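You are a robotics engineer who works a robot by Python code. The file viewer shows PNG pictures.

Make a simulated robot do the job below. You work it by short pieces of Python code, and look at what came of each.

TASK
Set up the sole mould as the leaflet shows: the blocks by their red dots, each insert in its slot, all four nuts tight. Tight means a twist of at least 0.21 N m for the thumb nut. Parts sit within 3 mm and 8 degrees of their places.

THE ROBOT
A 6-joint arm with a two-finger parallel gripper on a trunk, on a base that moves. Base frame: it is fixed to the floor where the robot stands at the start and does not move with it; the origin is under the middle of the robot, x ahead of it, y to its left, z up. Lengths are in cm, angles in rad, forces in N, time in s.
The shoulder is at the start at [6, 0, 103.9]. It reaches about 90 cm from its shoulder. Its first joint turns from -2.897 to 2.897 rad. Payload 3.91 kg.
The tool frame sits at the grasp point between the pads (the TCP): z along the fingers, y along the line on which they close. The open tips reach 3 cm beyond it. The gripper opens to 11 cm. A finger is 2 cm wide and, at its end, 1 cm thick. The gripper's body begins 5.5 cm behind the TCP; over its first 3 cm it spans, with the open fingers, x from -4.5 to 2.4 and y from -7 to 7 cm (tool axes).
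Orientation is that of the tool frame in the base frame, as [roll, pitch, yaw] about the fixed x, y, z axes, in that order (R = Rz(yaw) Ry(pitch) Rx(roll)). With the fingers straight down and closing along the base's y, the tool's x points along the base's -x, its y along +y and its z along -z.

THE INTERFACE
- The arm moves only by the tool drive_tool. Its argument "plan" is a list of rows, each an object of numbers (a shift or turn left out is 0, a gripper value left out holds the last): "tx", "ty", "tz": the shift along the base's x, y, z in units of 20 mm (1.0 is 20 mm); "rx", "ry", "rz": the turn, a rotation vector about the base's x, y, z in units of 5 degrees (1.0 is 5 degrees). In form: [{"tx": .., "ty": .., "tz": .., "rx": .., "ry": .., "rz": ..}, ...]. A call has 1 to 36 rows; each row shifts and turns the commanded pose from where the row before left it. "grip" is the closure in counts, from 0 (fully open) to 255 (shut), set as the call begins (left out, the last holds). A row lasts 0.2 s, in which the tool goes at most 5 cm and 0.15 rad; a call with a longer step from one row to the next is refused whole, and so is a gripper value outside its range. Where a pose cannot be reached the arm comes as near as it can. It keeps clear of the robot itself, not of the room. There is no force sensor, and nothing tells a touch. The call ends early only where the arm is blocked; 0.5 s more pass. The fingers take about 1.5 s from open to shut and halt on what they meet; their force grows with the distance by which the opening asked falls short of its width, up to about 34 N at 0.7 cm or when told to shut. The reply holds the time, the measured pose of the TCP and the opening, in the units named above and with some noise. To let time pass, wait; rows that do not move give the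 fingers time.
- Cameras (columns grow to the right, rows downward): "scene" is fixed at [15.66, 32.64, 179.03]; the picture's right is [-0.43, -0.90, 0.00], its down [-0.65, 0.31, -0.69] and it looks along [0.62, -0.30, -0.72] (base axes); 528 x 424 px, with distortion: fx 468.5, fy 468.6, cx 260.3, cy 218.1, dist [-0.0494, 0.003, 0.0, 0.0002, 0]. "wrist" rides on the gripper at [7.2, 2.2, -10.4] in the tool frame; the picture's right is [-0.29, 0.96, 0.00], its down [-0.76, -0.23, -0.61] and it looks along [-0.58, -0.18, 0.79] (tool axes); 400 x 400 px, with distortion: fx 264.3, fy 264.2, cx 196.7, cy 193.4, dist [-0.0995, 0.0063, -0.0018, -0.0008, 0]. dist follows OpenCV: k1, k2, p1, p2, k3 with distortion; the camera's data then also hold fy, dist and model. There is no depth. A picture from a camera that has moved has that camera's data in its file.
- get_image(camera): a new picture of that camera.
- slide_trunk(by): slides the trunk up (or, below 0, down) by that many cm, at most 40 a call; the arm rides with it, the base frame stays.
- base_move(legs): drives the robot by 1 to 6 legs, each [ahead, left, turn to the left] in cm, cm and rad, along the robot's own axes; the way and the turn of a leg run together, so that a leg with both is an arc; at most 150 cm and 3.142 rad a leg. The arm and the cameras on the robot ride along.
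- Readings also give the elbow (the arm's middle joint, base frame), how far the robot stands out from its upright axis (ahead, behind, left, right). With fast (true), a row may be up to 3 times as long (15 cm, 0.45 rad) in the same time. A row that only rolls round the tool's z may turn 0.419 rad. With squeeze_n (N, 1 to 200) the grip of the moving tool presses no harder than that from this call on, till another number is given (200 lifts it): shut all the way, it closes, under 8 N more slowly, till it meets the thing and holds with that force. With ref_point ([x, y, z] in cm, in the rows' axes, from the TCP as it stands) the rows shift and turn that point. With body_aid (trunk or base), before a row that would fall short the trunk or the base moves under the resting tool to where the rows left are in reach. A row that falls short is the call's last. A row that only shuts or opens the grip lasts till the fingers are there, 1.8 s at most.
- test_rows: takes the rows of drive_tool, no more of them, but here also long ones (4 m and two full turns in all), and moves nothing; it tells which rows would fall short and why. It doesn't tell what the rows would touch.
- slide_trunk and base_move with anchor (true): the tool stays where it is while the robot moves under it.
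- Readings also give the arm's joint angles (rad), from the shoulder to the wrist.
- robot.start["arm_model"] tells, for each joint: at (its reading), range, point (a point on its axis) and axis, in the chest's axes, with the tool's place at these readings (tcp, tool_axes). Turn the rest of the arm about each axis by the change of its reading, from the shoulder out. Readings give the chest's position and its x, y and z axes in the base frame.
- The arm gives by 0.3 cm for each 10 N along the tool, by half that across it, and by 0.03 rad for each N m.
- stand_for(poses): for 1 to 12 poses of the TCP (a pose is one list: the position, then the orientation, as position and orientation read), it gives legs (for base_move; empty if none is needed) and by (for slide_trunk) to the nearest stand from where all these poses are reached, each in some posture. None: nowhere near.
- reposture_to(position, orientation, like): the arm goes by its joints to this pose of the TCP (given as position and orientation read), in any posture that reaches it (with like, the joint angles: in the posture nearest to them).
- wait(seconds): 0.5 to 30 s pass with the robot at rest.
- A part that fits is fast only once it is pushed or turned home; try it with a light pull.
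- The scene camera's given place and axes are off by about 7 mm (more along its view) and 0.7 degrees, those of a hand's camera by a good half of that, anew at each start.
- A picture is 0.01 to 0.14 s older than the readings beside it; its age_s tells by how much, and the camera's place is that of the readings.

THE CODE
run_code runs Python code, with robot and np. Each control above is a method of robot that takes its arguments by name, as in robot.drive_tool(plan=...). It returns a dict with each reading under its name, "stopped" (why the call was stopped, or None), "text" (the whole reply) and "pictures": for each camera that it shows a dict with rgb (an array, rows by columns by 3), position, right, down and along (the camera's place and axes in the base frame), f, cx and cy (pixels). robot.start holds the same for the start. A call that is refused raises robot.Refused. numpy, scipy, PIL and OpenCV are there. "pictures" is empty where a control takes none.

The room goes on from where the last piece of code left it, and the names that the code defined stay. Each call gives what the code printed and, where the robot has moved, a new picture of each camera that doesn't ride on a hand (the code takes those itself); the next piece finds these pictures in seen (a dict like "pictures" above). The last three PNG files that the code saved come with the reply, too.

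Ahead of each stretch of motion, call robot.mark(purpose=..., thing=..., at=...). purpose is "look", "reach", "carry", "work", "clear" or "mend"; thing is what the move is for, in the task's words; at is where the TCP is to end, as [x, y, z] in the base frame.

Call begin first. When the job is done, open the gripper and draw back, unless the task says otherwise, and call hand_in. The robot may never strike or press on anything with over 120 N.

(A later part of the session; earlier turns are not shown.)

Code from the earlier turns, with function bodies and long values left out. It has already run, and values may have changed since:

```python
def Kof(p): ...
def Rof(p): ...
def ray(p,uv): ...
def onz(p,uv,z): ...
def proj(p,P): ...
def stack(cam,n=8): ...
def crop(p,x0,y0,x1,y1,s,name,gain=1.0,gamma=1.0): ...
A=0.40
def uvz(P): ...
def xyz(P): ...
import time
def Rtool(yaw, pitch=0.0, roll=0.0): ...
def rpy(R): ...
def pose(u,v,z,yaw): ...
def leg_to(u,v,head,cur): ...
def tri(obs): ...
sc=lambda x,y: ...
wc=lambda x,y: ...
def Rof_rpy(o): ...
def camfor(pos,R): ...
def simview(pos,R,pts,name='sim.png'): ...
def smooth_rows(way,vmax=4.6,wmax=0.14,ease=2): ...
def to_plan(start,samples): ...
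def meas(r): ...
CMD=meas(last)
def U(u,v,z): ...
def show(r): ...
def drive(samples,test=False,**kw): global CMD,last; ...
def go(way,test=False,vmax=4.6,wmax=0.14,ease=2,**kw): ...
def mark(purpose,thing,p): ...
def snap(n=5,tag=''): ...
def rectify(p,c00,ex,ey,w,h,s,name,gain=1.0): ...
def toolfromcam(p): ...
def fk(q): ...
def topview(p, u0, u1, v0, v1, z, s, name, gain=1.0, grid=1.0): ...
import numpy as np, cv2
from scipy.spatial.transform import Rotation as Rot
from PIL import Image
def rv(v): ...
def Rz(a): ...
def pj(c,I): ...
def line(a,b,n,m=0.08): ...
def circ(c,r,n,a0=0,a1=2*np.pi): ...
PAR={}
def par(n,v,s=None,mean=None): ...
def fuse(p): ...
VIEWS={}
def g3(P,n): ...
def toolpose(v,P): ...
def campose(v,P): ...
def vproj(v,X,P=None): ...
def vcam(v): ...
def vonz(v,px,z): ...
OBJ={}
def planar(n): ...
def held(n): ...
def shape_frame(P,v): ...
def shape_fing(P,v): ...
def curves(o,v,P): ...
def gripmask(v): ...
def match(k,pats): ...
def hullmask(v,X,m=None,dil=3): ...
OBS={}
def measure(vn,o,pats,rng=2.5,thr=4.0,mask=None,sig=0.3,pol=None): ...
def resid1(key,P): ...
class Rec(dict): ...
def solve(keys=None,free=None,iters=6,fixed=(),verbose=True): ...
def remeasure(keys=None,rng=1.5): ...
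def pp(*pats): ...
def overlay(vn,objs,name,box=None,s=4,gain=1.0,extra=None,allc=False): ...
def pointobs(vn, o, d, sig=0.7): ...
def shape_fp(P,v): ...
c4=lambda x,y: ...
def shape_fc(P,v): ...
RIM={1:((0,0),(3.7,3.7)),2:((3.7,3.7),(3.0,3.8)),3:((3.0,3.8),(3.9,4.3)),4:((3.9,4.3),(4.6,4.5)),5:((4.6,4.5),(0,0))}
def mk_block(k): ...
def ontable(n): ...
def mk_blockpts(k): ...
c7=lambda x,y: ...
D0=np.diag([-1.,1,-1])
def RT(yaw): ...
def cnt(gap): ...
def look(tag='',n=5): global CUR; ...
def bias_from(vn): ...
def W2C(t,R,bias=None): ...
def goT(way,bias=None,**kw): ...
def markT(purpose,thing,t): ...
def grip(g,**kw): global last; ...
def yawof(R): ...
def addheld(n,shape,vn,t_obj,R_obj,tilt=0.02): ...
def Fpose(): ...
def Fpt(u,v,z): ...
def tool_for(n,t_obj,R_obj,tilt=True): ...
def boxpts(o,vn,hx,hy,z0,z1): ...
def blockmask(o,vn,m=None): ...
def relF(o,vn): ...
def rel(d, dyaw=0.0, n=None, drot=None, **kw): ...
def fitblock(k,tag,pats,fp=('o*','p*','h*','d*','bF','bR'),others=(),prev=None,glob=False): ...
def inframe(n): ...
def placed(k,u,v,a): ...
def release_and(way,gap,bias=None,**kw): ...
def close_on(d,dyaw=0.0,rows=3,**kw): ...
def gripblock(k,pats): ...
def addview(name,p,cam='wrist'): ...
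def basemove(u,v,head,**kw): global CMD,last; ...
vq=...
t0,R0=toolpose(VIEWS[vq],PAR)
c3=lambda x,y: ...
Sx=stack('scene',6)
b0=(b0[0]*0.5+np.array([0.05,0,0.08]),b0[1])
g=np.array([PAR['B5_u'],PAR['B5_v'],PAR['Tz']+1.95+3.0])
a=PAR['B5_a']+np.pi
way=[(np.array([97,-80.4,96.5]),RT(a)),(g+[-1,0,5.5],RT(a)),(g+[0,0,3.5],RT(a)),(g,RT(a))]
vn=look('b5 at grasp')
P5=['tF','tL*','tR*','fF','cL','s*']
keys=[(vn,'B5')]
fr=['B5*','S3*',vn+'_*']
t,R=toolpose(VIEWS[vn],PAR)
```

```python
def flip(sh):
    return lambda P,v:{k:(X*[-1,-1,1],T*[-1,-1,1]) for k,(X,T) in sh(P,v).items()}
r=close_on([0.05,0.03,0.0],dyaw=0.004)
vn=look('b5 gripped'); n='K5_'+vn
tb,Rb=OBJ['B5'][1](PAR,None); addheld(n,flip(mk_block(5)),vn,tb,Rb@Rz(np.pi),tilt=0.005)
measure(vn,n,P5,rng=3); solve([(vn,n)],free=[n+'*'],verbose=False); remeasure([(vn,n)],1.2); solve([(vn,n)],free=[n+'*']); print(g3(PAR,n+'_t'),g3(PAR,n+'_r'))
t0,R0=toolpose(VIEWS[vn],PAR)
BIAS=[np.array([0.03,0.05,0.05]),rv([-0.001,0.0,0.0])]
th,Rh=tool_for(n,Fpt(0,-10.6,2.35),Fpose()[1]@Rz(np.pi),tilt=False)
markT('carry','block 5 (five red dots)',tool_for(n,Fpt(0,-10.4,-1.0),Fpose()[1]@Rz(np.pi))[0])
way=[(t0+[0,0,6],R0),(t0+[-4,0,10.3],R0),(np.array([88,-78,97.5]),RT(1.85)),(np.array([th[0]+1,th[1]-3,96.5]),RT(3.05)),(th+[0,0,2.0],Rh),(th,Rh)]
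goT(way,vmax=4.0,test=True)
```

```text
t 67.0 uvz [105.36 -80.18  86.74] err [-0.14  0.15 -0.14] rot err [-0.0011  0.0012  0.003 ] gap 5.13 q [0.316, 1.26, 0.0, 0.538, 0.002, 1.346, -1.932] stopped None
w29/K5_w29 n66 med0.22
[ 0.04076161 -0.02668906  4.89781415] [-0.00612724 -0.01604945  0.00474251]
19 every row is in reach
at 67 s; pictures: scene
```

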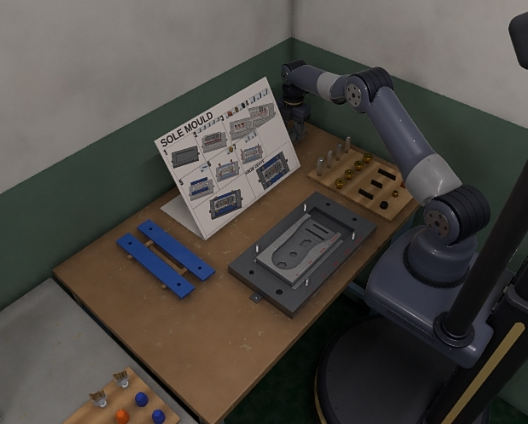

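```python
th,Rh=tool_for(n,Fpt(0,-10.65,0.45),Fpose()[1]@Rz(np.pi),tilt=False)
way=[(t0+[0,0,6],R0),(t0+[-4,0,10.3],R0),(np.array([88,-78,97.5]),RT(1.85)),(np.array([th[0]+1,th[1]-3,96.5]),RT(3.05)),(th+[0,-0.3,3.5],Rh),(th,Rh)]
goT(way,vmax=4.0)
def fitblock5(tag,prev):
    vn=look(tag); n='K5_'+vn
    addheld(n,flip(mk_block(5)),vn,*OBJ[prev][1](PAR,VIEWS[vn]),tilt=0.004)
    m=blockmask(n,vn)
    for o in ('Q1','Q2','Q3','Q4'): m=blockmask(o,vn,m)
    measure(vn,n,P5,rng=2.5); measure(vn,'F',['o*','pF','pR','h*','bR'],rng=4,mask=m); measure(vn,'Q4',['tF','fF','tN','d*','s*'],rng=3,mask=blockmask(n,vn))
    keys=[(vn,n),(vn,'F'),(vn,'Q4')]; fr=[n+'*',vn+'_*']
    solve(keys,free=fr,verbose=False); remeasure(keys,1.5); solve(keys,free=fr)
    t,R=OBJ[n][1](PAR,VIEWS[vn]); tf,Rf=Fpose(); a=Rf.T@(t-tf); b=Rot.from_matrix(Rf.T@R@Rz(np.pi)).as_rotvec()
    print(n,'in hand',g3(PAR,n+'_t').round(3),g3(PAR,n+'_r').round(4),'| rel frame',a.round(3),b.round(4)); pp(vn+'_*')
    return vn,n,a,b
vn,n,a,b=fitblock5('b5 hover',n)
overlay(vn,[n,'F','Q4'],'a.png',s=4)
```

```text
t 71.8 uvz [ 71.63 -54.97  90.39] err [ 0.    0.05 -0.02] rot err [-0.0016  0.003  -0.0015] gap 5.13 q [-0.168, 0.372, 0.0, 2.089, 0.002, 0.682, -2.962] stopped None
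w30/K5_w30 n68 med0.20  w30/F n23 med0.39  w30/Q4 n54 med0.24
K5_w30 in hand [ 0.036 -0.058  4.867] [-0.0085 -0.0199 -0.0016] | rel frame [ -0.017 -10.697   0.482] [ 0.0074  0.0232 -0.0145]
w30_tx=-0.001119(0.0067) w30_rx=-0.001275(0.0014) w30_ty=-0.06944(0.011) w30_ry=0.001403(0.0012) w30_tz=0.04151(0.008) w30_rz=-0.006224(0.0006)
at 72 s; pictures: scene, a.png
```

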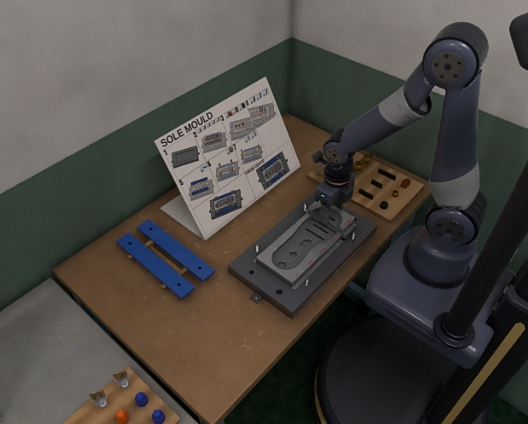

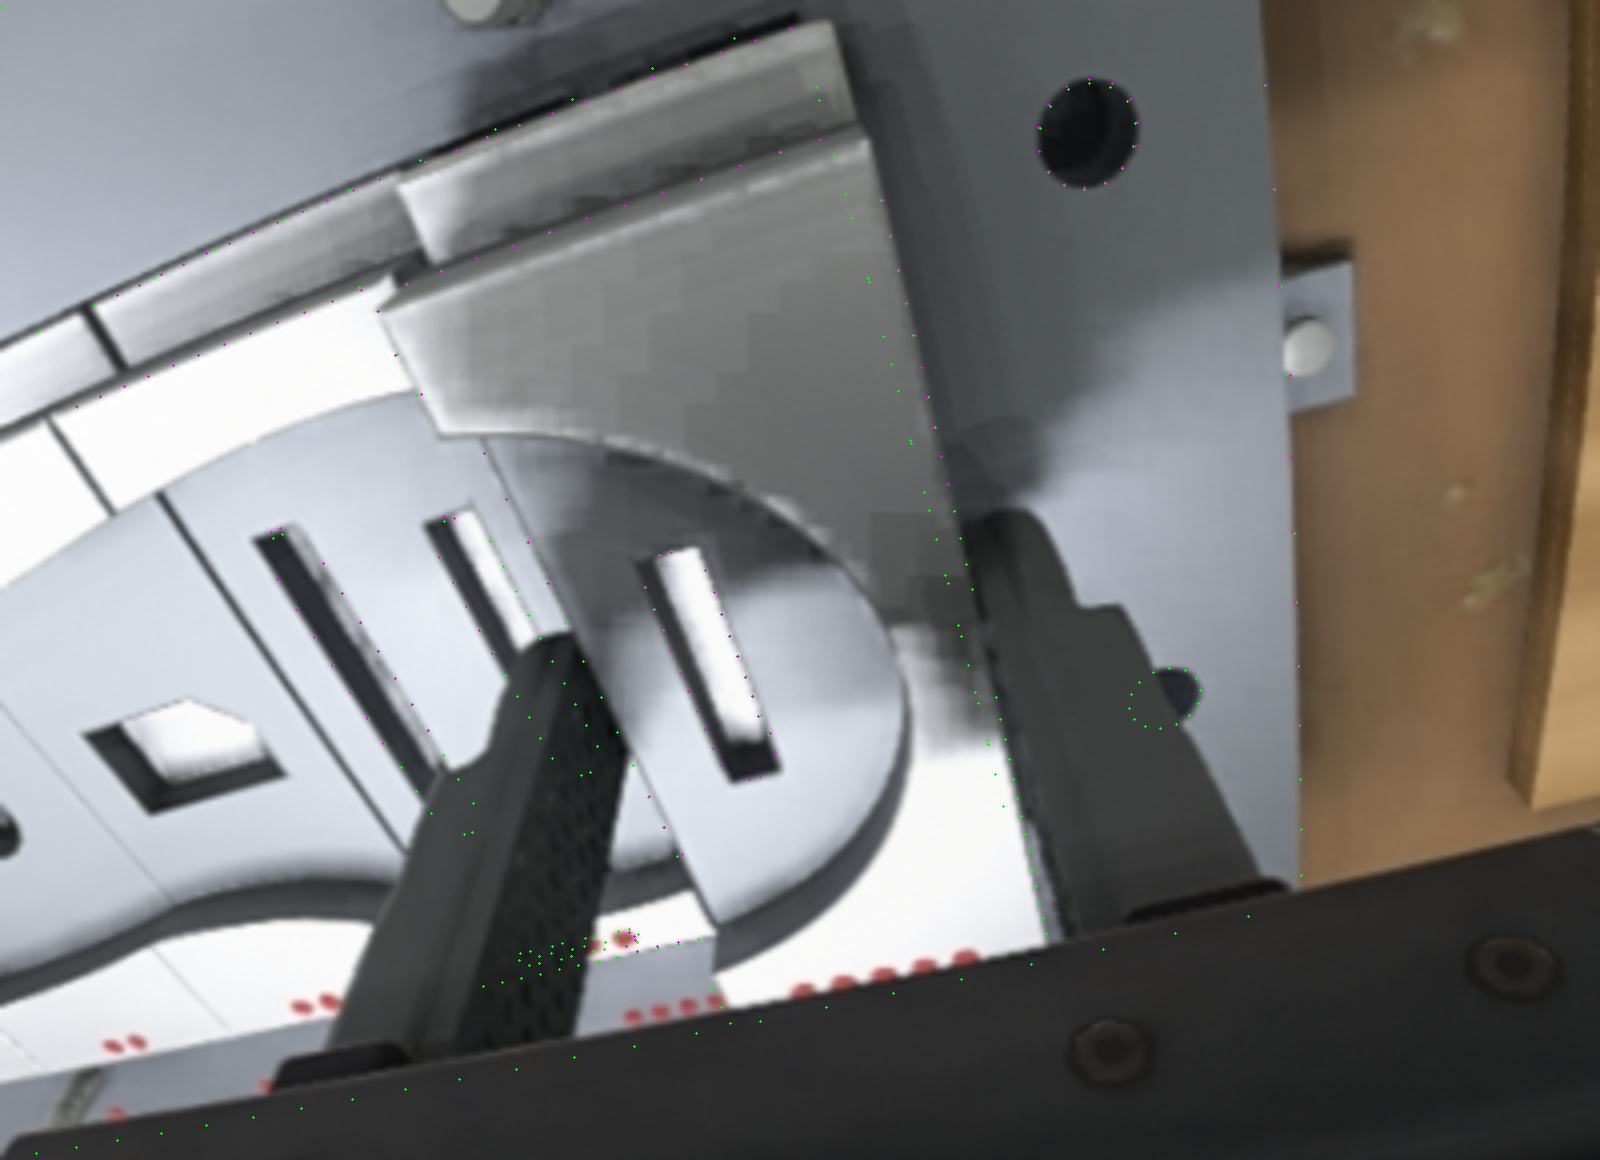

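```python
OBS.pop(('w29','K5_w29')); OBS.pop((vn,n))
tb,Rb=OBJ['B5'][1](PAR,None); addheld('K5_w29',flip(mk_block(5)),'w29',tb,Rb@Rz(np.pi),tilt=0.004)
for k in 'xy': par('K5_w29_r'+k,0,0.004)
measure('w29','K5_w29',P5+['fLn'],rng=2.5,pol={'tF':-1,'fF':-1}); solve([('w29','K5_w29')],free=['K5_w29*']); remeasure([('w29','K5_w29')],1.2); solve([('w29','K5_w29')],free=['K5_w29*']); pp('K5_w29*')
overlay('w29',['K5_w29'],'a.png',(80,0,280,260),5,1.2)
overlay(vn,['K5_w29','F','Q4'],'b.png',(0,0,340,140),5,1.2)
Image.fromarray(np.clip(VIEWS[vn]['rgb']*1.5,0,255).astype(np.uint8)).crop((80,0,240,90)).resize((1600,900),Image.BICUBIC).save('c.png')
```

```text
w29/K5_w29 n64 med0.21
w29/K5_w29 n66 med0.21
K5_w29_tx=0.05794(0.0075) K5_w29_rx=-0.001266(0.0035) K5_w29_ty=-0.01274(0.011) K5_w29_ry=-0.01266(0.002) K5_w29_tz=4.884(0.016) K5_w29_rz=0.003902(0.0012)
at 72 s; pictures: a.png, b.png, c.png
```

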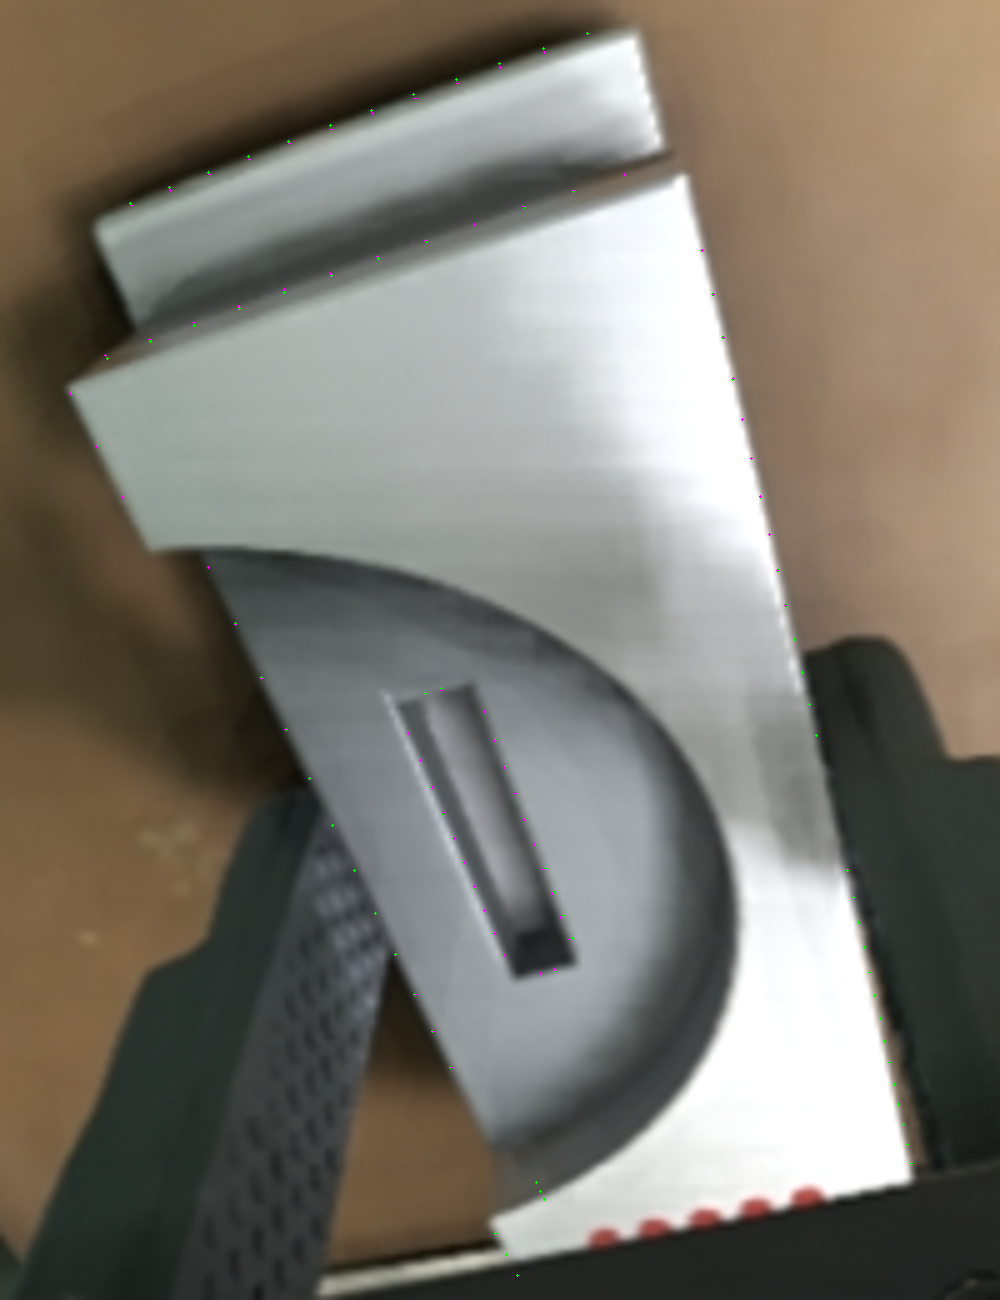

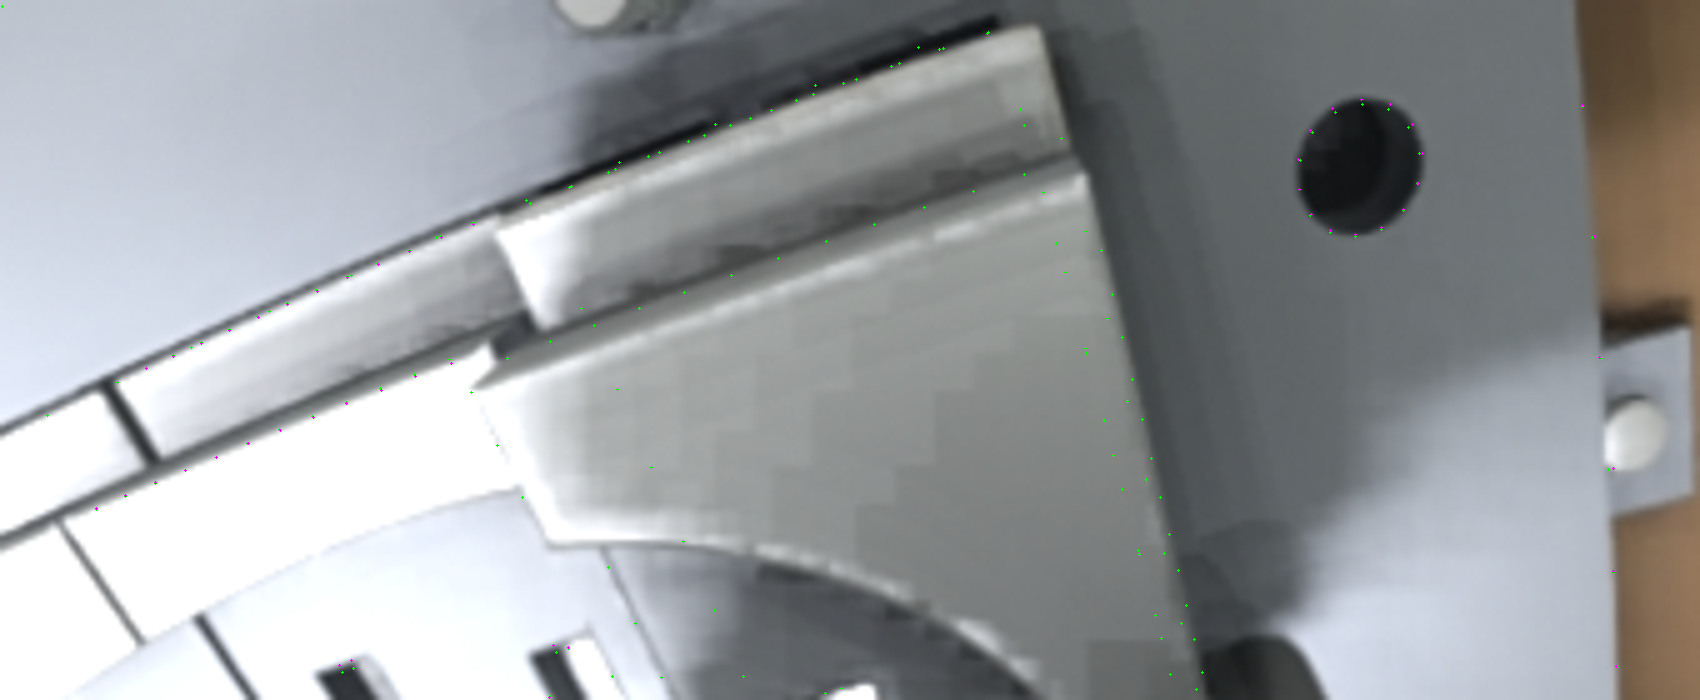

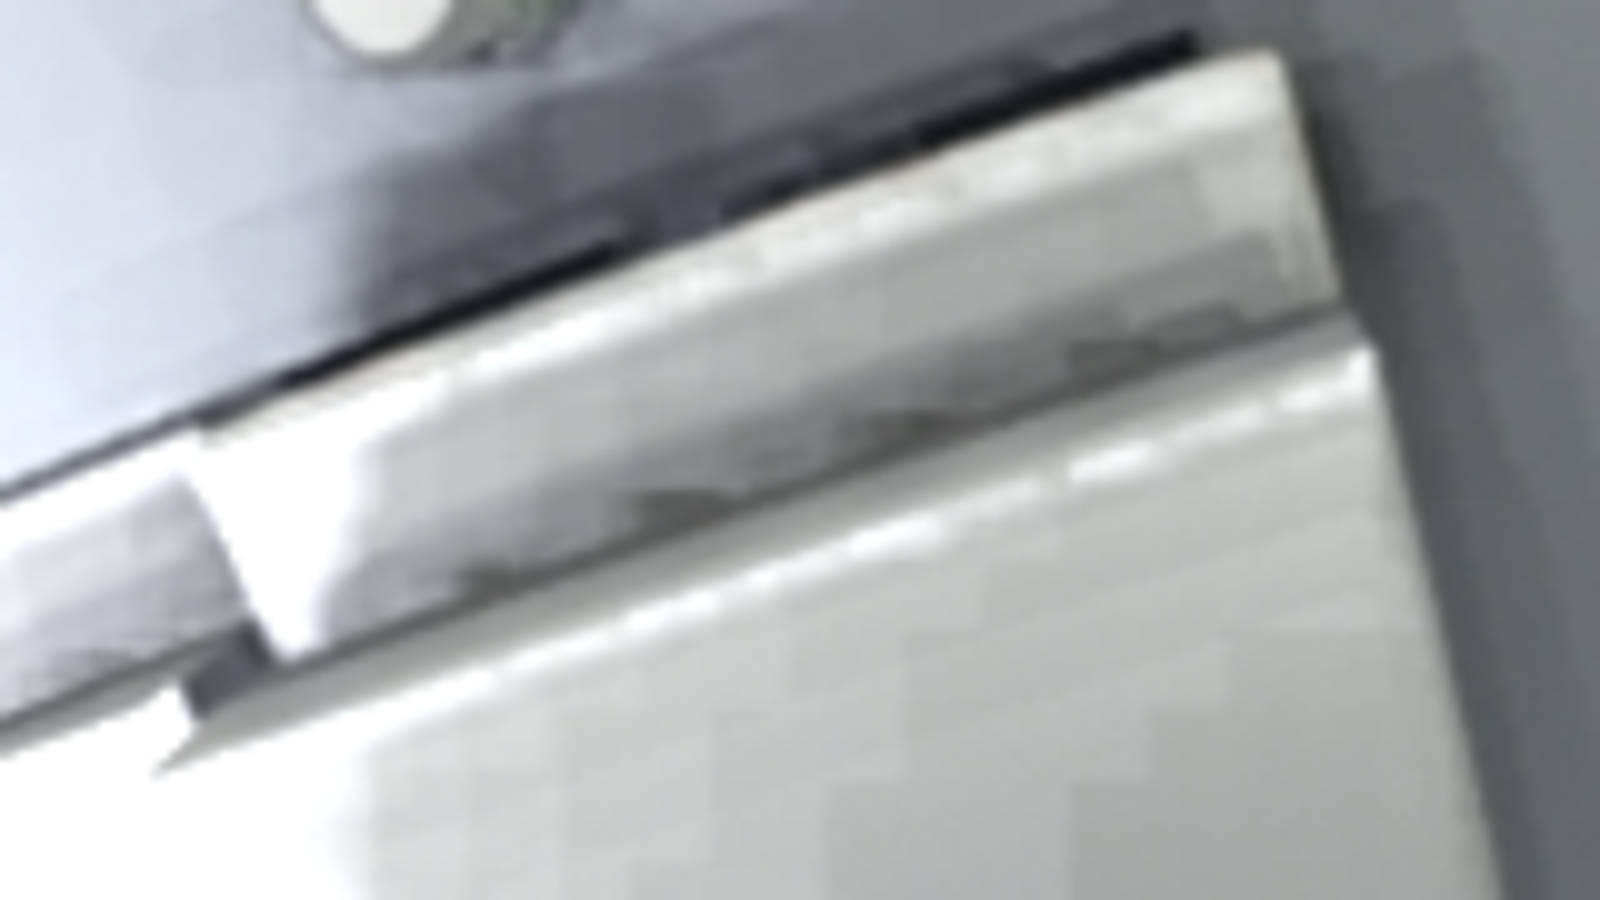

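```python
for k in [('w28','B5'),('w29','K5_w29'),('w27','B5')]: OBS.pop(k,None)
c5=lambda x,y:(x/5+80-.5,y/5-.5)
n='K5_w29'
OBJ['K5p']=(flip(mk_blockpts(5)),held(n))
for k in 'xy': par(n+'_r'+k,0,0.002)
pointobs('w29','K5p',dict(tFL=c5(65,386),tFR=c5(689,174),fFL=c5(93,225),fFR=c5(636,27)),sig=0.4)
solve([('w29','K5p')],free=[n+'*']); OBS.pop(('w29','K5p')); pp(n+'*')
measure('w29',n,P5,rng=1.0,pol={'tF':-1,'fF':-1}); solve([('w29',n)],free=[n+'*','S3*']); remeasure([('w29',n)],1.0); solve([('w29',n)],free=[n+'*','S3*']); pp(n+'*','S3*')
measure(vn,n,['tF','fF','tR*','tLf','cL'],rng=0.8,pol={'tF':-1,'fF':-1})
print('in-hand residual in the hover view',{k:np.median(((vproj(VIEWS[vn],curves(n,VIEWS[vn],PAR)[k][0][i])-M)*N).sum(1)).round(2) for k,(i,M,N) in OBS[(vn,n)]['d'].items()})
OBS.pop((vn,n))
def shape_fr2(P,v):
    C=shape_frame(P,v); a,b,pa,pb=P['Fa'],P['Fb'],P['Fpa'],P['Fpb']
    C['oR']=line((-a,-b,0),(a,-b,0),40,.02); C['oL']=line((-a,b,0),(a,b,0),40,.02); C['pF']=line((pa,-pb,0),(pa,pb,0),60,.01)
    return C
OBJ['F2']=(shape_fr2,planar('F'))
OBS.pop((vn,'F'))
m=blockmask(n,vn); m2=m
for o in ('Q1','Q2','Q3','Q4'): m2=blockmask(o,vn,m2)
measure(vn,'F2',['oR','hFR','d4*','d10'],rng=1.5,mask=m2); measure(vn,'Q4',['tF','fF','d*','sS10','sS11','sS20','sS21','sS12','sS22'],rng=1.5,mask=m); measure(vn,'Q3',['tF','fF','d*','s*'],rng=1.5,mask=m)
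solve(verbose=False); remeasure([(vn,o) for o in ('F2','Q4','Q3')],1.0); solve(verbose=False); solve([(vn,o) for o in ('F2','Q4','Q3')],free=[vn+'_*']); pp('he*','F_*','Q*',vn+'_*','Tz',n+'*')
def relF5(n,vn):
    t,R=OBJ[n][1](PAR,VIEWS[vn]); tf,Rf=Fpose(); return Rf.T@(t-tf),Rot.from_matrix(Rf.T@R@Rz(np.pi)).as_rotvec()
print(relF5(n,vn))
overlay(vn,[n,'F2','Q4','Q3'],'a.png',s=4)
```

```text
w29/K5p n8 med0.13
K5_w29_tx=0.008758(0.0094) K5_w29_rx=-1.175e-05(0.002) K5_w29_ty=-0.04998(0.023) K5_w29_ry=0.0001906(0.0019) K5_w29_tz=4.915(0.053) K5_w29_rz=-0.002849(0.003)
w29/K5_w29 n63 med0.16
w29/K5_w29 n62 med0.11
S3a=1.862(0.012) S3u=-0.03649(0.015) S3v=0.9788(0.0069) K5_w29_tx=0.04503(0.0047) K5_w29_rx=2.347e-05(0.002) K5_w29_ty=-0.02104(0.0088) K5_w29_ry=0.002424(0.0018) K5_w29_tz=4.918(0.018) K5_w29_rz=-0.000213(0.0015)
in-hand residual in the hover view {'tF': np.float64(1.15), 'fF': np.float64(-0.49), 'tLf': np.float64(0.17), 'cL': np.float64(0.41), 'tRf': np.float64(-0.07)}
Traceback (most recent call last):
  File "code42", line 22, in <module>
    solve(verbose=False); remeasure([(vn,o) for o in ('F2','Q4','Q3')],1.0); solve(verbose=False); solve([(vn,o) for o in ('F2','Q4','Q3')],free=[vn+'_*']); pp('he*','F_*','Q*',vn+'_*','Tz',n+'*')
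    ~~~~~^^^^^^^^^^^^^^^
  File "code14", line 149, in solve
    r0=resid1(key,PAR)
  File "code14", line 131, in resid1
    X=np.vstack([C[k][0][i] for k,(i,M,N) in ob['d'].items()])@R.T+t
                 ~~~~~~~^^^
IndexError: index 6 is out of bounds for axis 0 with size 6
at 72 s; pictures: none, as the robot has not moved
```

```python
_mk_block_old=mk_block
def mk_block(k):
    old=_mk_block_old(k)
    def sh(P,v):
        C=old(P,v); l,Wd,h=P['Bl'],P['BW'],P['Bh']
        for s,nm,(rn,rf) in ((1,'L',RIM[k][0]),(-1,'R',RIM[k][1])):
            C['t'+nm+'n']=line((-l,s*Wd,h),(-rn-0.1,s*Wd,h),max(3,int(2.5*(5.81-rn))),.12); C['t'+nm+'f']=line((rf+0.1,s*Wd,h),(l,s*Wd,h),max(3,int(2.5*(5.81-rf))),.12)
        return C
    return sh
import re
for o in list(OBJ):
    mm=re.match(r'^[BKQ](\d)(b|_w\d+)?$',o)
    if mm:
        k=int(mm.group(1)); OBJ[o]=((flip(mk_block(5)) if o.startswith('K5') else mk_block(k)),OBJ[o][1])
t1=time.time()
solve(verbose=False); remeasure([(vn,o) for o in ('F2','Q4','Q3')],1.0); solve(verbose=False); solve([(vn,o) for o in ('F2','Q4','Q3')],free=[vn+'_*']); pp('he*','F_*','Q*',vn+'_*','Tz',n+'*','BL','BW','Bl','Bh*','Fp*')
def relF5(n,vn):
    t,R=OBJ[n][1](PAR,VIEWS[vn]); tf,Rf=Fpose(); return Rf.T@(t-tf),Rot.from_matrix(Rf.T@R@Rz(np.pi)).as_rotvec()
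print(relF5(n,vn),time.time()-t1)
overlay(vn,[n,'F2','Q4','Q3'],'a.png',s=4)
```

```text
w30/F2 n36 med0.11  w30/Q4 n51 med0.11  w30/Q3 n29 med0.25
he_tx=-0.158(0.016) he_rx=0.001046(0.00053) he_ty=0.0295(0.01) he_ry=0.002553(0.00063) he_tz=0.6301(0.034) he_rz=0.001839(0.00057) F_u=71.737(0.018) F_v=-44.285(0.014) F_z=85.103(0.037) F_a=-0.001277(0.00071) Fpa=6.848(0.0055) Fpb=13.082(0.0099) Fpitch=5.205(0.0047) BL=6.756(0.0064) BW=2.584(0.0029) Bl=5.781(0.0057) Bh1=1.418(0.016) Bh=3.575(0.015) Bhc=2.459(0.015) Tz=81.959(0.042) Q1_u=0.01673(0.0092) Q1_v=10.530(0.012) Q1_a=0.0007184(0.00058) Q2_u=0.03732(0.011) Q2_v=5.35(0.017) Q2_a=-0.003607(0.0025) Q3_u=-0.001726(0.011) Q3_v=0.1835(0.017) Q3_a=0.005164(0.0024) Q4_u=0.02195(0.0074) Q4_v=-5.114(0.011) Q4_a=-0.003102(0.00097) K5_w29_tx=0.06795(0.016) K5_w29_rx=-7.032e-05(0.002) K5_w29_ty=-0.01602(0.01) K5_w29_ry=0.002403(0.0018) K5_w29_tz=4.914(0.041) K5_w29_rz=-0.0006664(0.0016) w30_tx=-0.01366(0.0058) w30_rx=0.0004455(0.00097) w30_ty=-0.07319(0.0085) w30_ry=0.0001416(0.0012) w30_tz=0.04765(0.0063) w30_rz=-0.001639(0.00047)
(array([ -0.01805751, -10.74539906,   0.45375411]), array([ 0.00056795, -0.00032139, -0.00942223])) 36.272608518600464
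at 72 s; pictures: a.png
```

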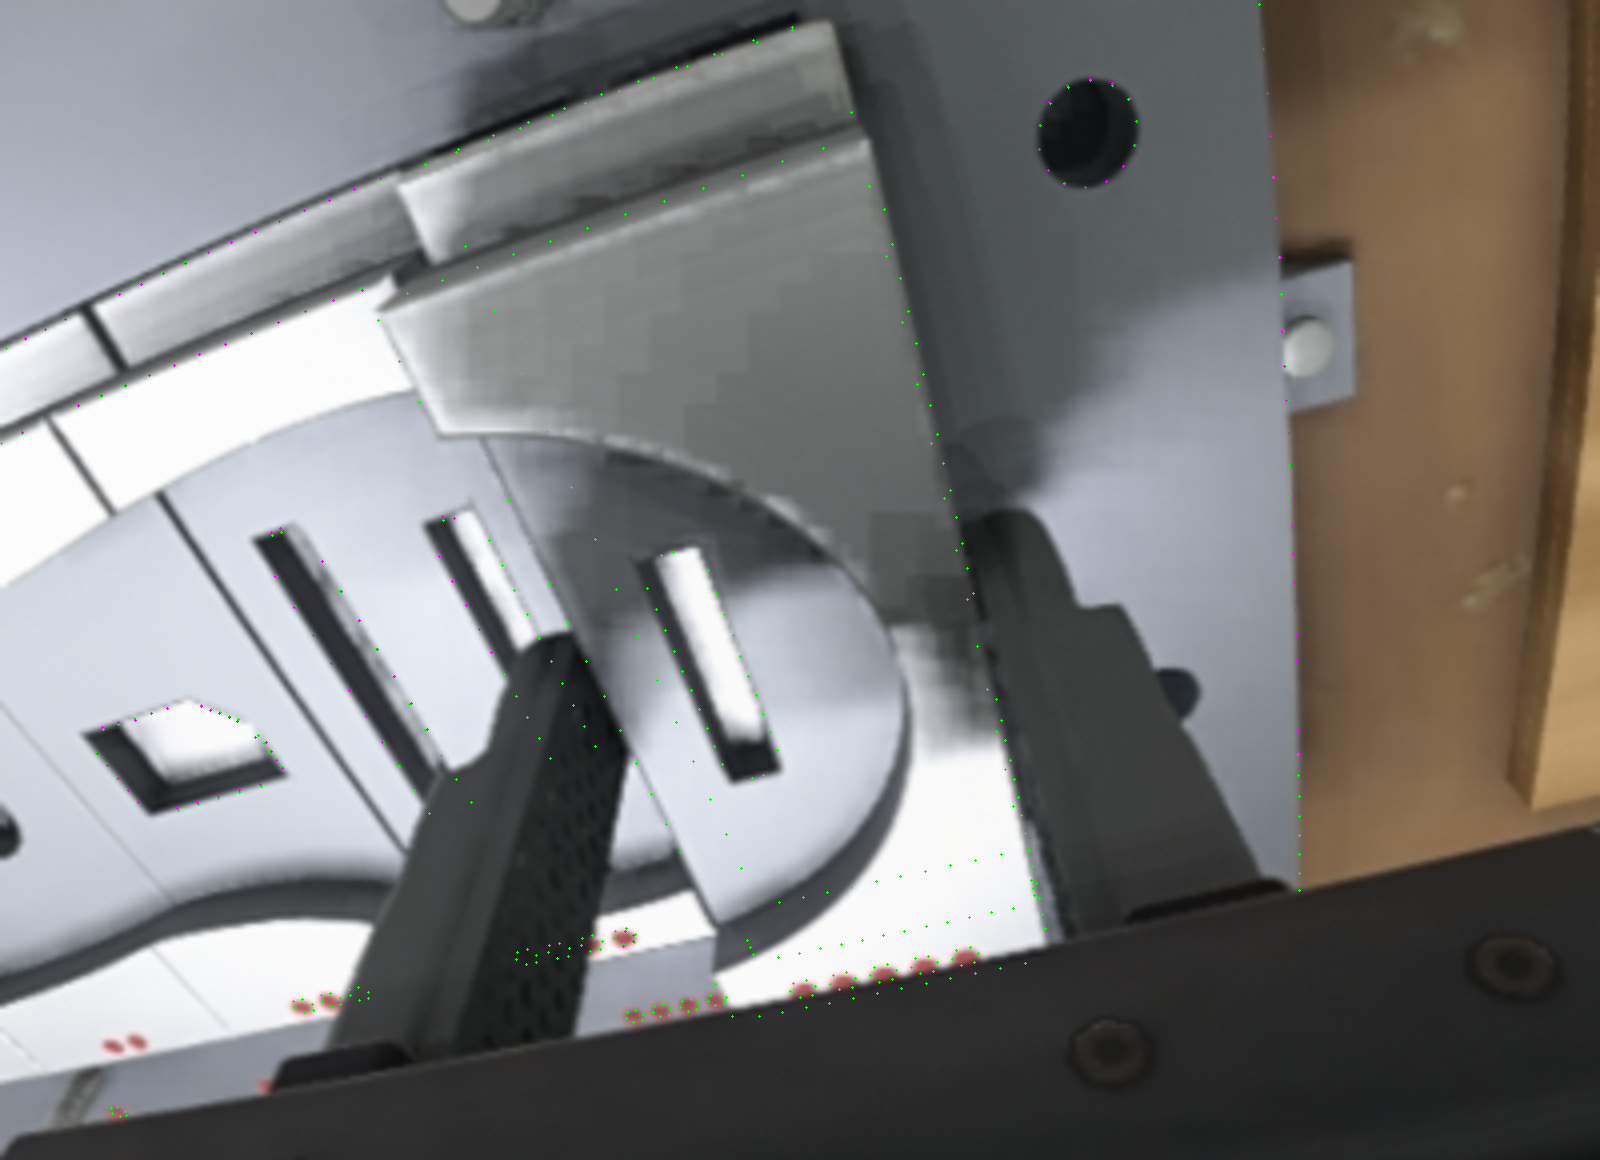

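```python
r=rel([(0.02,0.34,-0.25,3)],dyaw=0.009)
def view5(tag):
    vn=look(tag); m=blockmask(n,vn); m2=m
    for o in ('Q1','Q2','Q3','Q4'): m2=blockmask(o,vn,m2)
    keys=[(vn,o) for o in ('F2','Q4','Q3')]
    measure(vn,'F2',['oR','hFR','d4*','d10'],rng=3,mask=m2); measure(vn,'Q4',['tF','fF','d*','sS10','sS11','sS20','sS21'],rng=2.5,mask=m); measure(vn,'Q3',['tF','fF','d*','s0','s4','s1'],rng=2.5,mask=m)
    solve(keys,free=[vn+'_*'],verbose=False); remeasure(keys,1.0); solve(keys,free=[vn+'_*']); pp(vn+'_*')
    a,b=relF5(n,vn); print(a.round(3),b.round(4)); return vn,a,b
vn,a,b=view5('b5 mouth')
overlay(vn,[n,'F2','Q4','Q3'],'a.png',s=4)
```

```text
t 72.8 uvz [ 71.58 -54.76  90.1 ] err [-0.07 -0.07 -0.06] rot err [-0.0026  0.005  -0.0045] gap 5.13 q [-0.176, 0.382, 0.0, 2.087, 0.002, 0.674, -2.962] stopped None
w31/F2 n36 med0.09  w31/Q4 n43 med0.10  w31/Q3 n19 med0.21
w31_tx=0.04735(0.0053) w31_rx=0.001575(0.00097) w31_ty=-0.05667(0.0086) w31_ry=-6.043e-05(0.0011) w31_tz=0.02095(0.0064) w31_rz=-0.0005532(0.00048)
[  0.03  -10.482   0.133] [ 0.0008  0.0014 -0.0009]
at 73 s; pictures: scene, a.png
```

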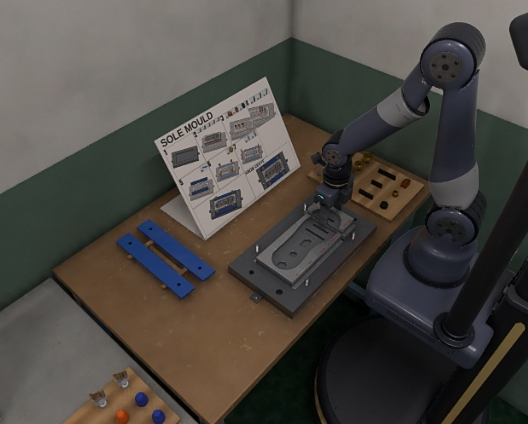

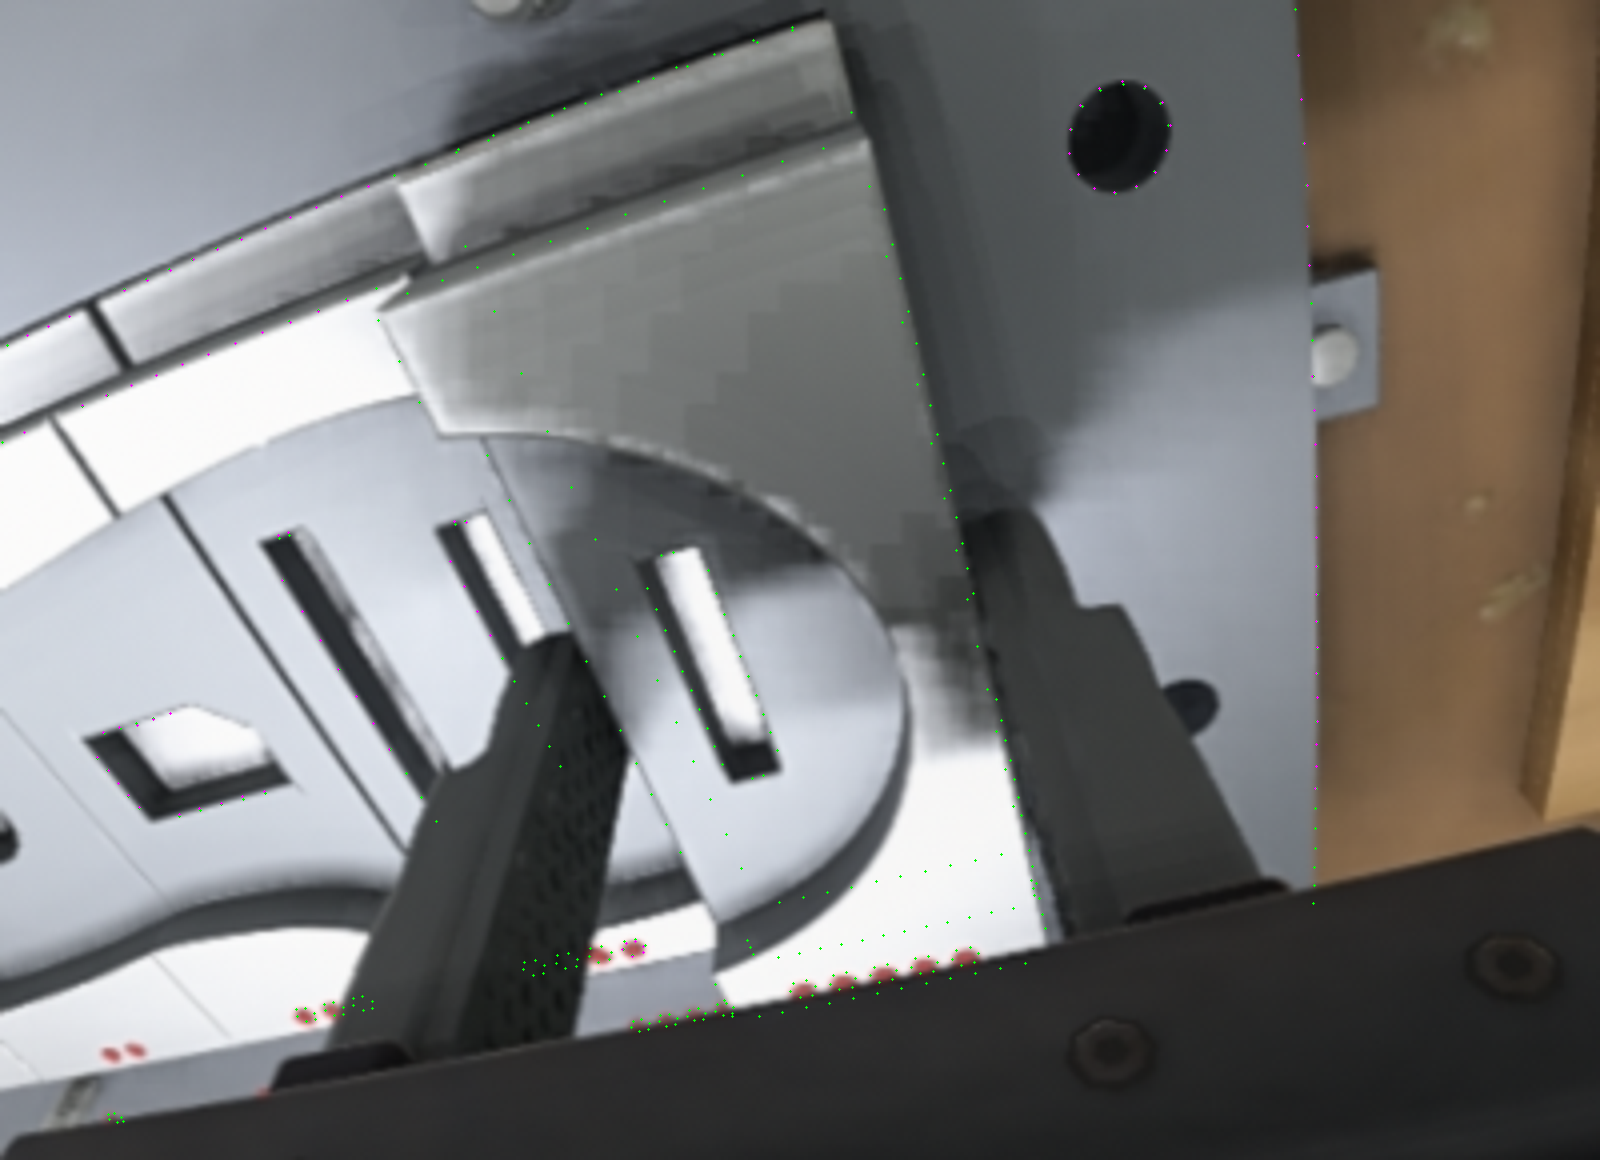

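```python
r=rel([(-0.035,0.12,0,2),(0,0,-0.95,4)])
vn,a,b=view5('b5 low')
measure(vn,n,['tF','fF','tR*','tLf','cL','sS31','sS33'],rng=2,pol={'tF':-1,'fF':-1})
print({k:np.median(((vproj(VIEWS[vn],curves(n,VIEWS[vn],PAR)[k][0][i])-M)*N).sum(1)).round(2) for k,(i,M,N) in OBS[(vn,n)]['d'].items()}); OBS.pop((vn,n))
overlay(vn,[n,'F2','Q4','Q3'],'a.png',s=3)
```

```text
t 74.3 uvz [ 71.59 -54.67  89.25] err [-0.02 -0.1   0.04] rot err [-0.0026  0.003  -0.0025] gap 5.13 q [-0.18, 0.408, 0.0, 2.094, 0.002, 0.639, -2.958] stopped None
w32/F2 n38 med0.11  w32/Q4 n45 med0.09  w32/Q3 n17 med0.23
w32_tx=0.0137(0.0043) w32_rx=0.001857(0.00093) w32_ty=-0.05541(0.0076) w32_ry=-0.0002578(0.0011) w32_tz=0.00748(0.0058) w32_rz=-0.001079(0.00046)
[ 6.0000e-03 -1.0378e+01 -7.5400e-01] [-0.0001  0.0001 -0.0005]
{'tF': np.float64(2.22), 'fF': np.float64(-0.24), 'tLf': np.float64(0.47), 'cL': np.float64(0.55), 'tRf': np.float64(-0.87), 'sS31': np.float64(-0.19), 'sS33': np.float64(0.12)}
at 74 s; pictures: scene, a.png
```

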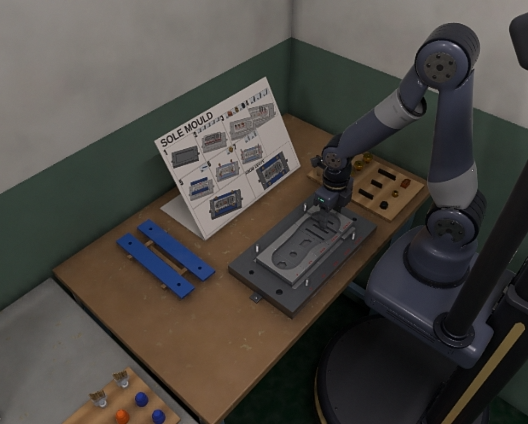

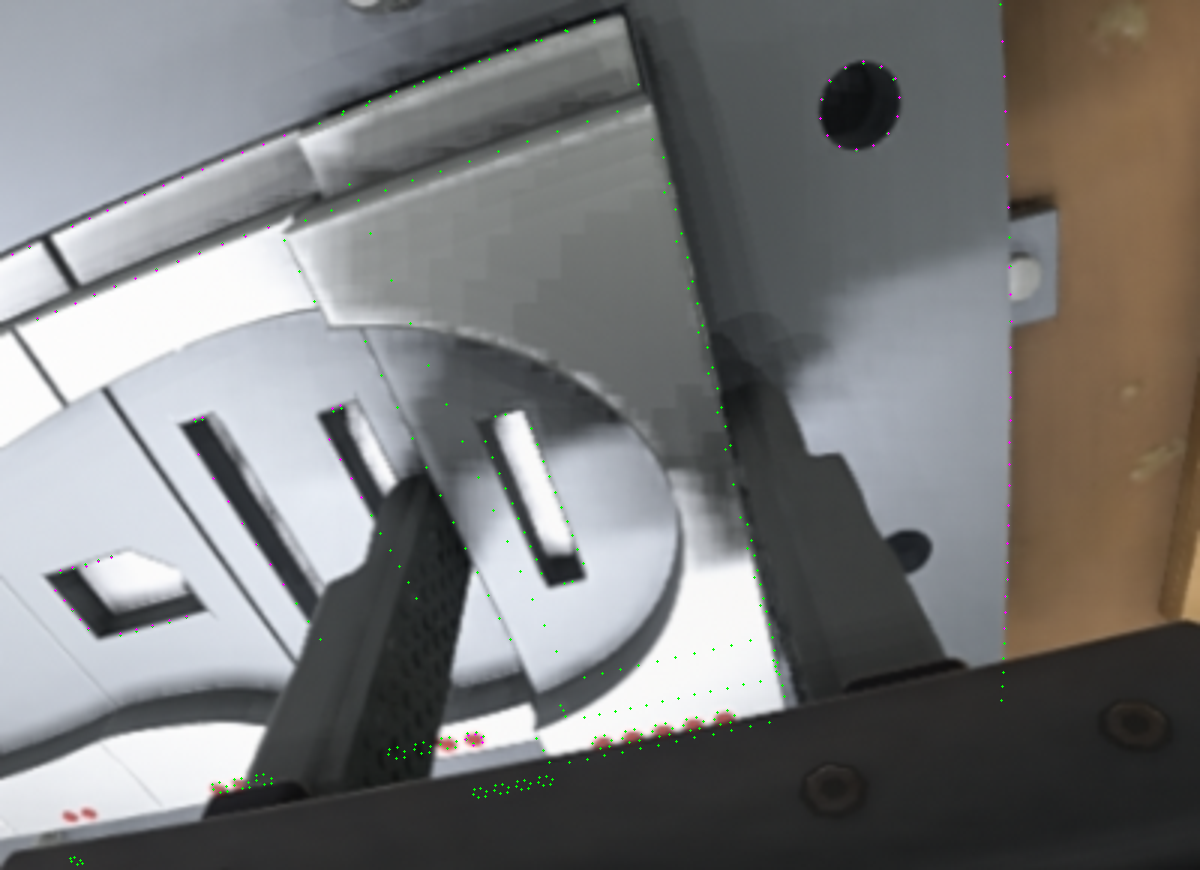

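```python
placed(5,0.0,-10.38,0)
markT('clear','block 5 (five red dots)',toolpose(VIEWS[vn],PAR)[0]+[0,0,5])
r=drive([CMD],grip=cnt(6.4))
vq=look('b5 released')
m=None
for o in ('Q1','Q2','Q3','Q4','Q5'): m=blockmask(o,vq,m)
measure(vq,'F2',['oR','hFR','d4*','d10'],rng=2,mask=m); measure(vq,'Q4',['tF','fF','d*','sS10','sS11','sS20','sS21'],rng=2); measure(vq,'Q3',['tF','fF','d*','s0','s4','s1'],rng=2); measure(vq,'Q5',['fF','tR*','d*','sS31','sS33','sS30'],rng=2)
keys=[(vq,o) for o in ('F2','Q4','Q3','Q5')]
solve(keys,free=[vq+'_*','Q5*'],verbose=False); remeasure(keys,1.0); solve(keys,free=[vq+'_*','Q5*']); pp('Q*')
overlay(vq,['F2','Q5','Q4','Q3'],'a.png',s=3)
vS=VIEWS['S0']
b9=lambda x,y:(x/9+280-.5,y/9+110-.5)
print('tray corners',vonz(vS,[b9(243,585),b9(995,995),b9(1300,678),b9(632,350)],82.75).round(1).tolist())
print('tops',vonz(vS,[b9(935,845),b9(1040,738),b9(1132,650)],85.0).round(1).tolist())
print('ribs',vonz(vS,[b9(725,712),b9(843,778),b9(832,628),b9(921,678),b9(893,530),b9(1043,603)],84.7).round(1).tolist())
```

```text
t 75.3 uvz [ 71.5  -54.67  89.17] err [-0.11 -0.11 -0.04] rot err [ 0.0026 -0.002  -0.0015] gap 6.34 q [-0.178, 0.408, 0.0, 2.1, 0.005, 0.63, -2.964] stopped None
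w33/F2 n32 med0.15  w33/Q4 n51 med0.16  w33/Q3 n16 med0.31  w33/Q5 n84 med0.34
Q1_u=0.01673(0.0092) Q1_v=10.530(0.012) Q1_a=0.0007184(0.00058) Q2_u=0.03732(0.011) Q2_v=5.35(0.017) Q2_a=-0.003607(0.0025) Q3_u=-0.001726(0.011) Q3_v=0.1835(0.017) Q3_a=0.005164(0.0024) Q4_u=0.02195(0.0074) Q4_v=-5.114(0.011) Q4_a=-0.003102(0.00097) Q5_u=0.03239(0.005) Q5_v=-10.437(0.006) Q5_a=-0.002726(0.00092)
tray corners [[90.0, -69.0, 82.8], [60.3, -69.1, 82.8], [60.2, -89.2, 82.7], [87.4, -89.1, 82.8]]
tops [[64.4, -71.4, 85.0], [64.4, -78.1, 85.0], [64.3, -84.0, 85.0]]
ribs [[73.0, -72.6, 84.7], [68.4, -72.4, 84.7], [72.6, -78.5, 84.7], [69.0, -78.4, 84.7], [73.8, -84.4, 84.7], [67.9, -84.4, 84.7]]
at 75 s; pictures: scene, a.png
```

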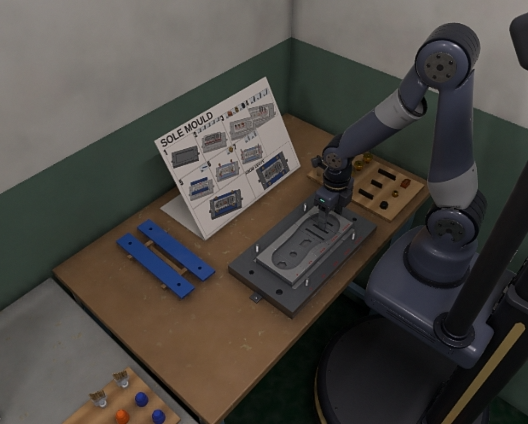

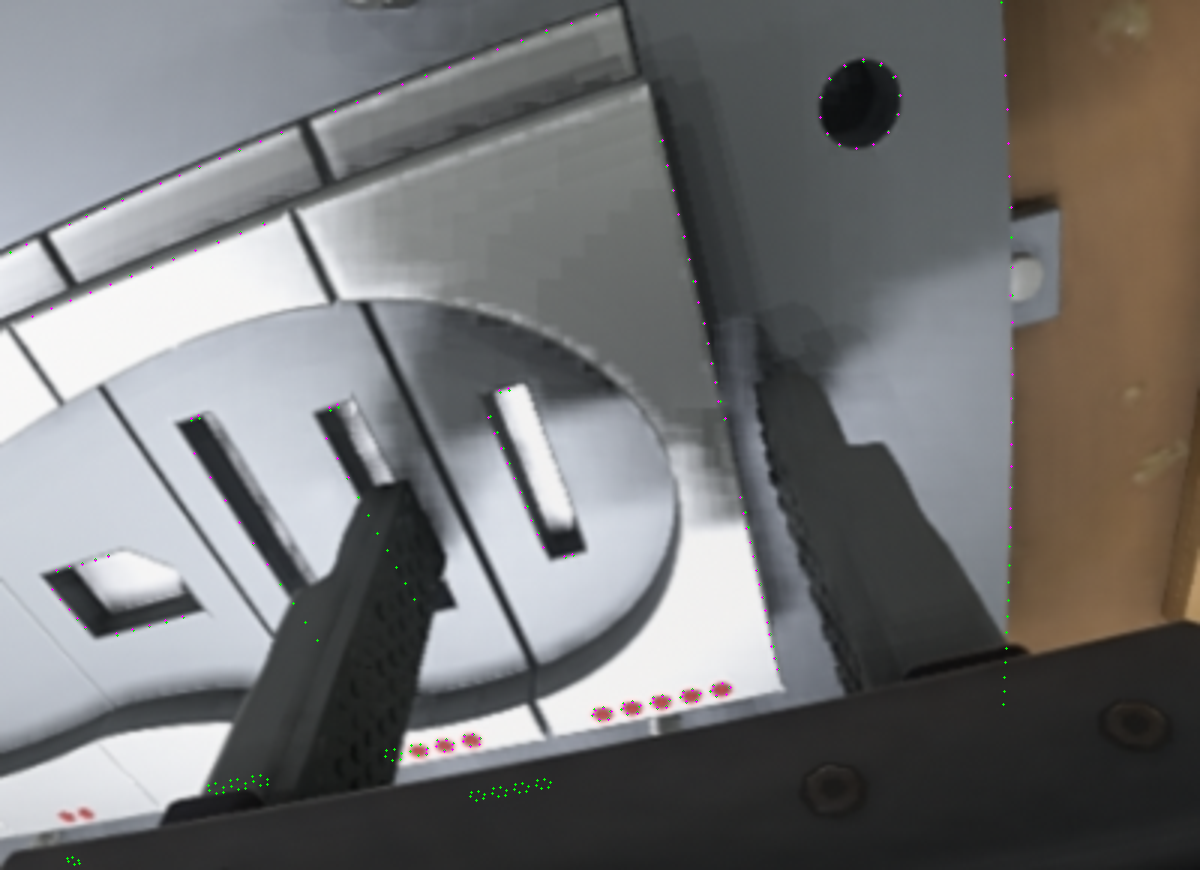

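```python
t0,R0=toolpose(VIEWS[vq],PAR)
markT('reach','hexagon insert',[64.4,-71.4,87])
way=[(t0+[0,0,3.5],R0),(t0+[-0.5,-2,6.3],RT(2.95)),(np.array([64.4,-75.5,94.5]),RT(np.pi/2))]
goT(way,test=True); goT(way,grip=cnt(5.0))
vn=look('tray front')
crop(VIEWS[vn]['p'],0,0,400,290,4,'a.png',1.3)
topview(vcam(VIEWS[vn]),60,78,-87,-67,84.8,70,'b.png',1.5)
```

```text
14 every row is in reach
t 79.2 uvz [ 64.39 -75.47  94.39] err [ 0.02  0.08 -0.06] rot err [ 0.005  -0.0036 -0.0082] gap 5.02 q [0.628, 0.202, 0.0, 2.128, 0.009, 0.813, -2.196] stopped None
at 79 s; pictures: scene, a.png, b.png
```

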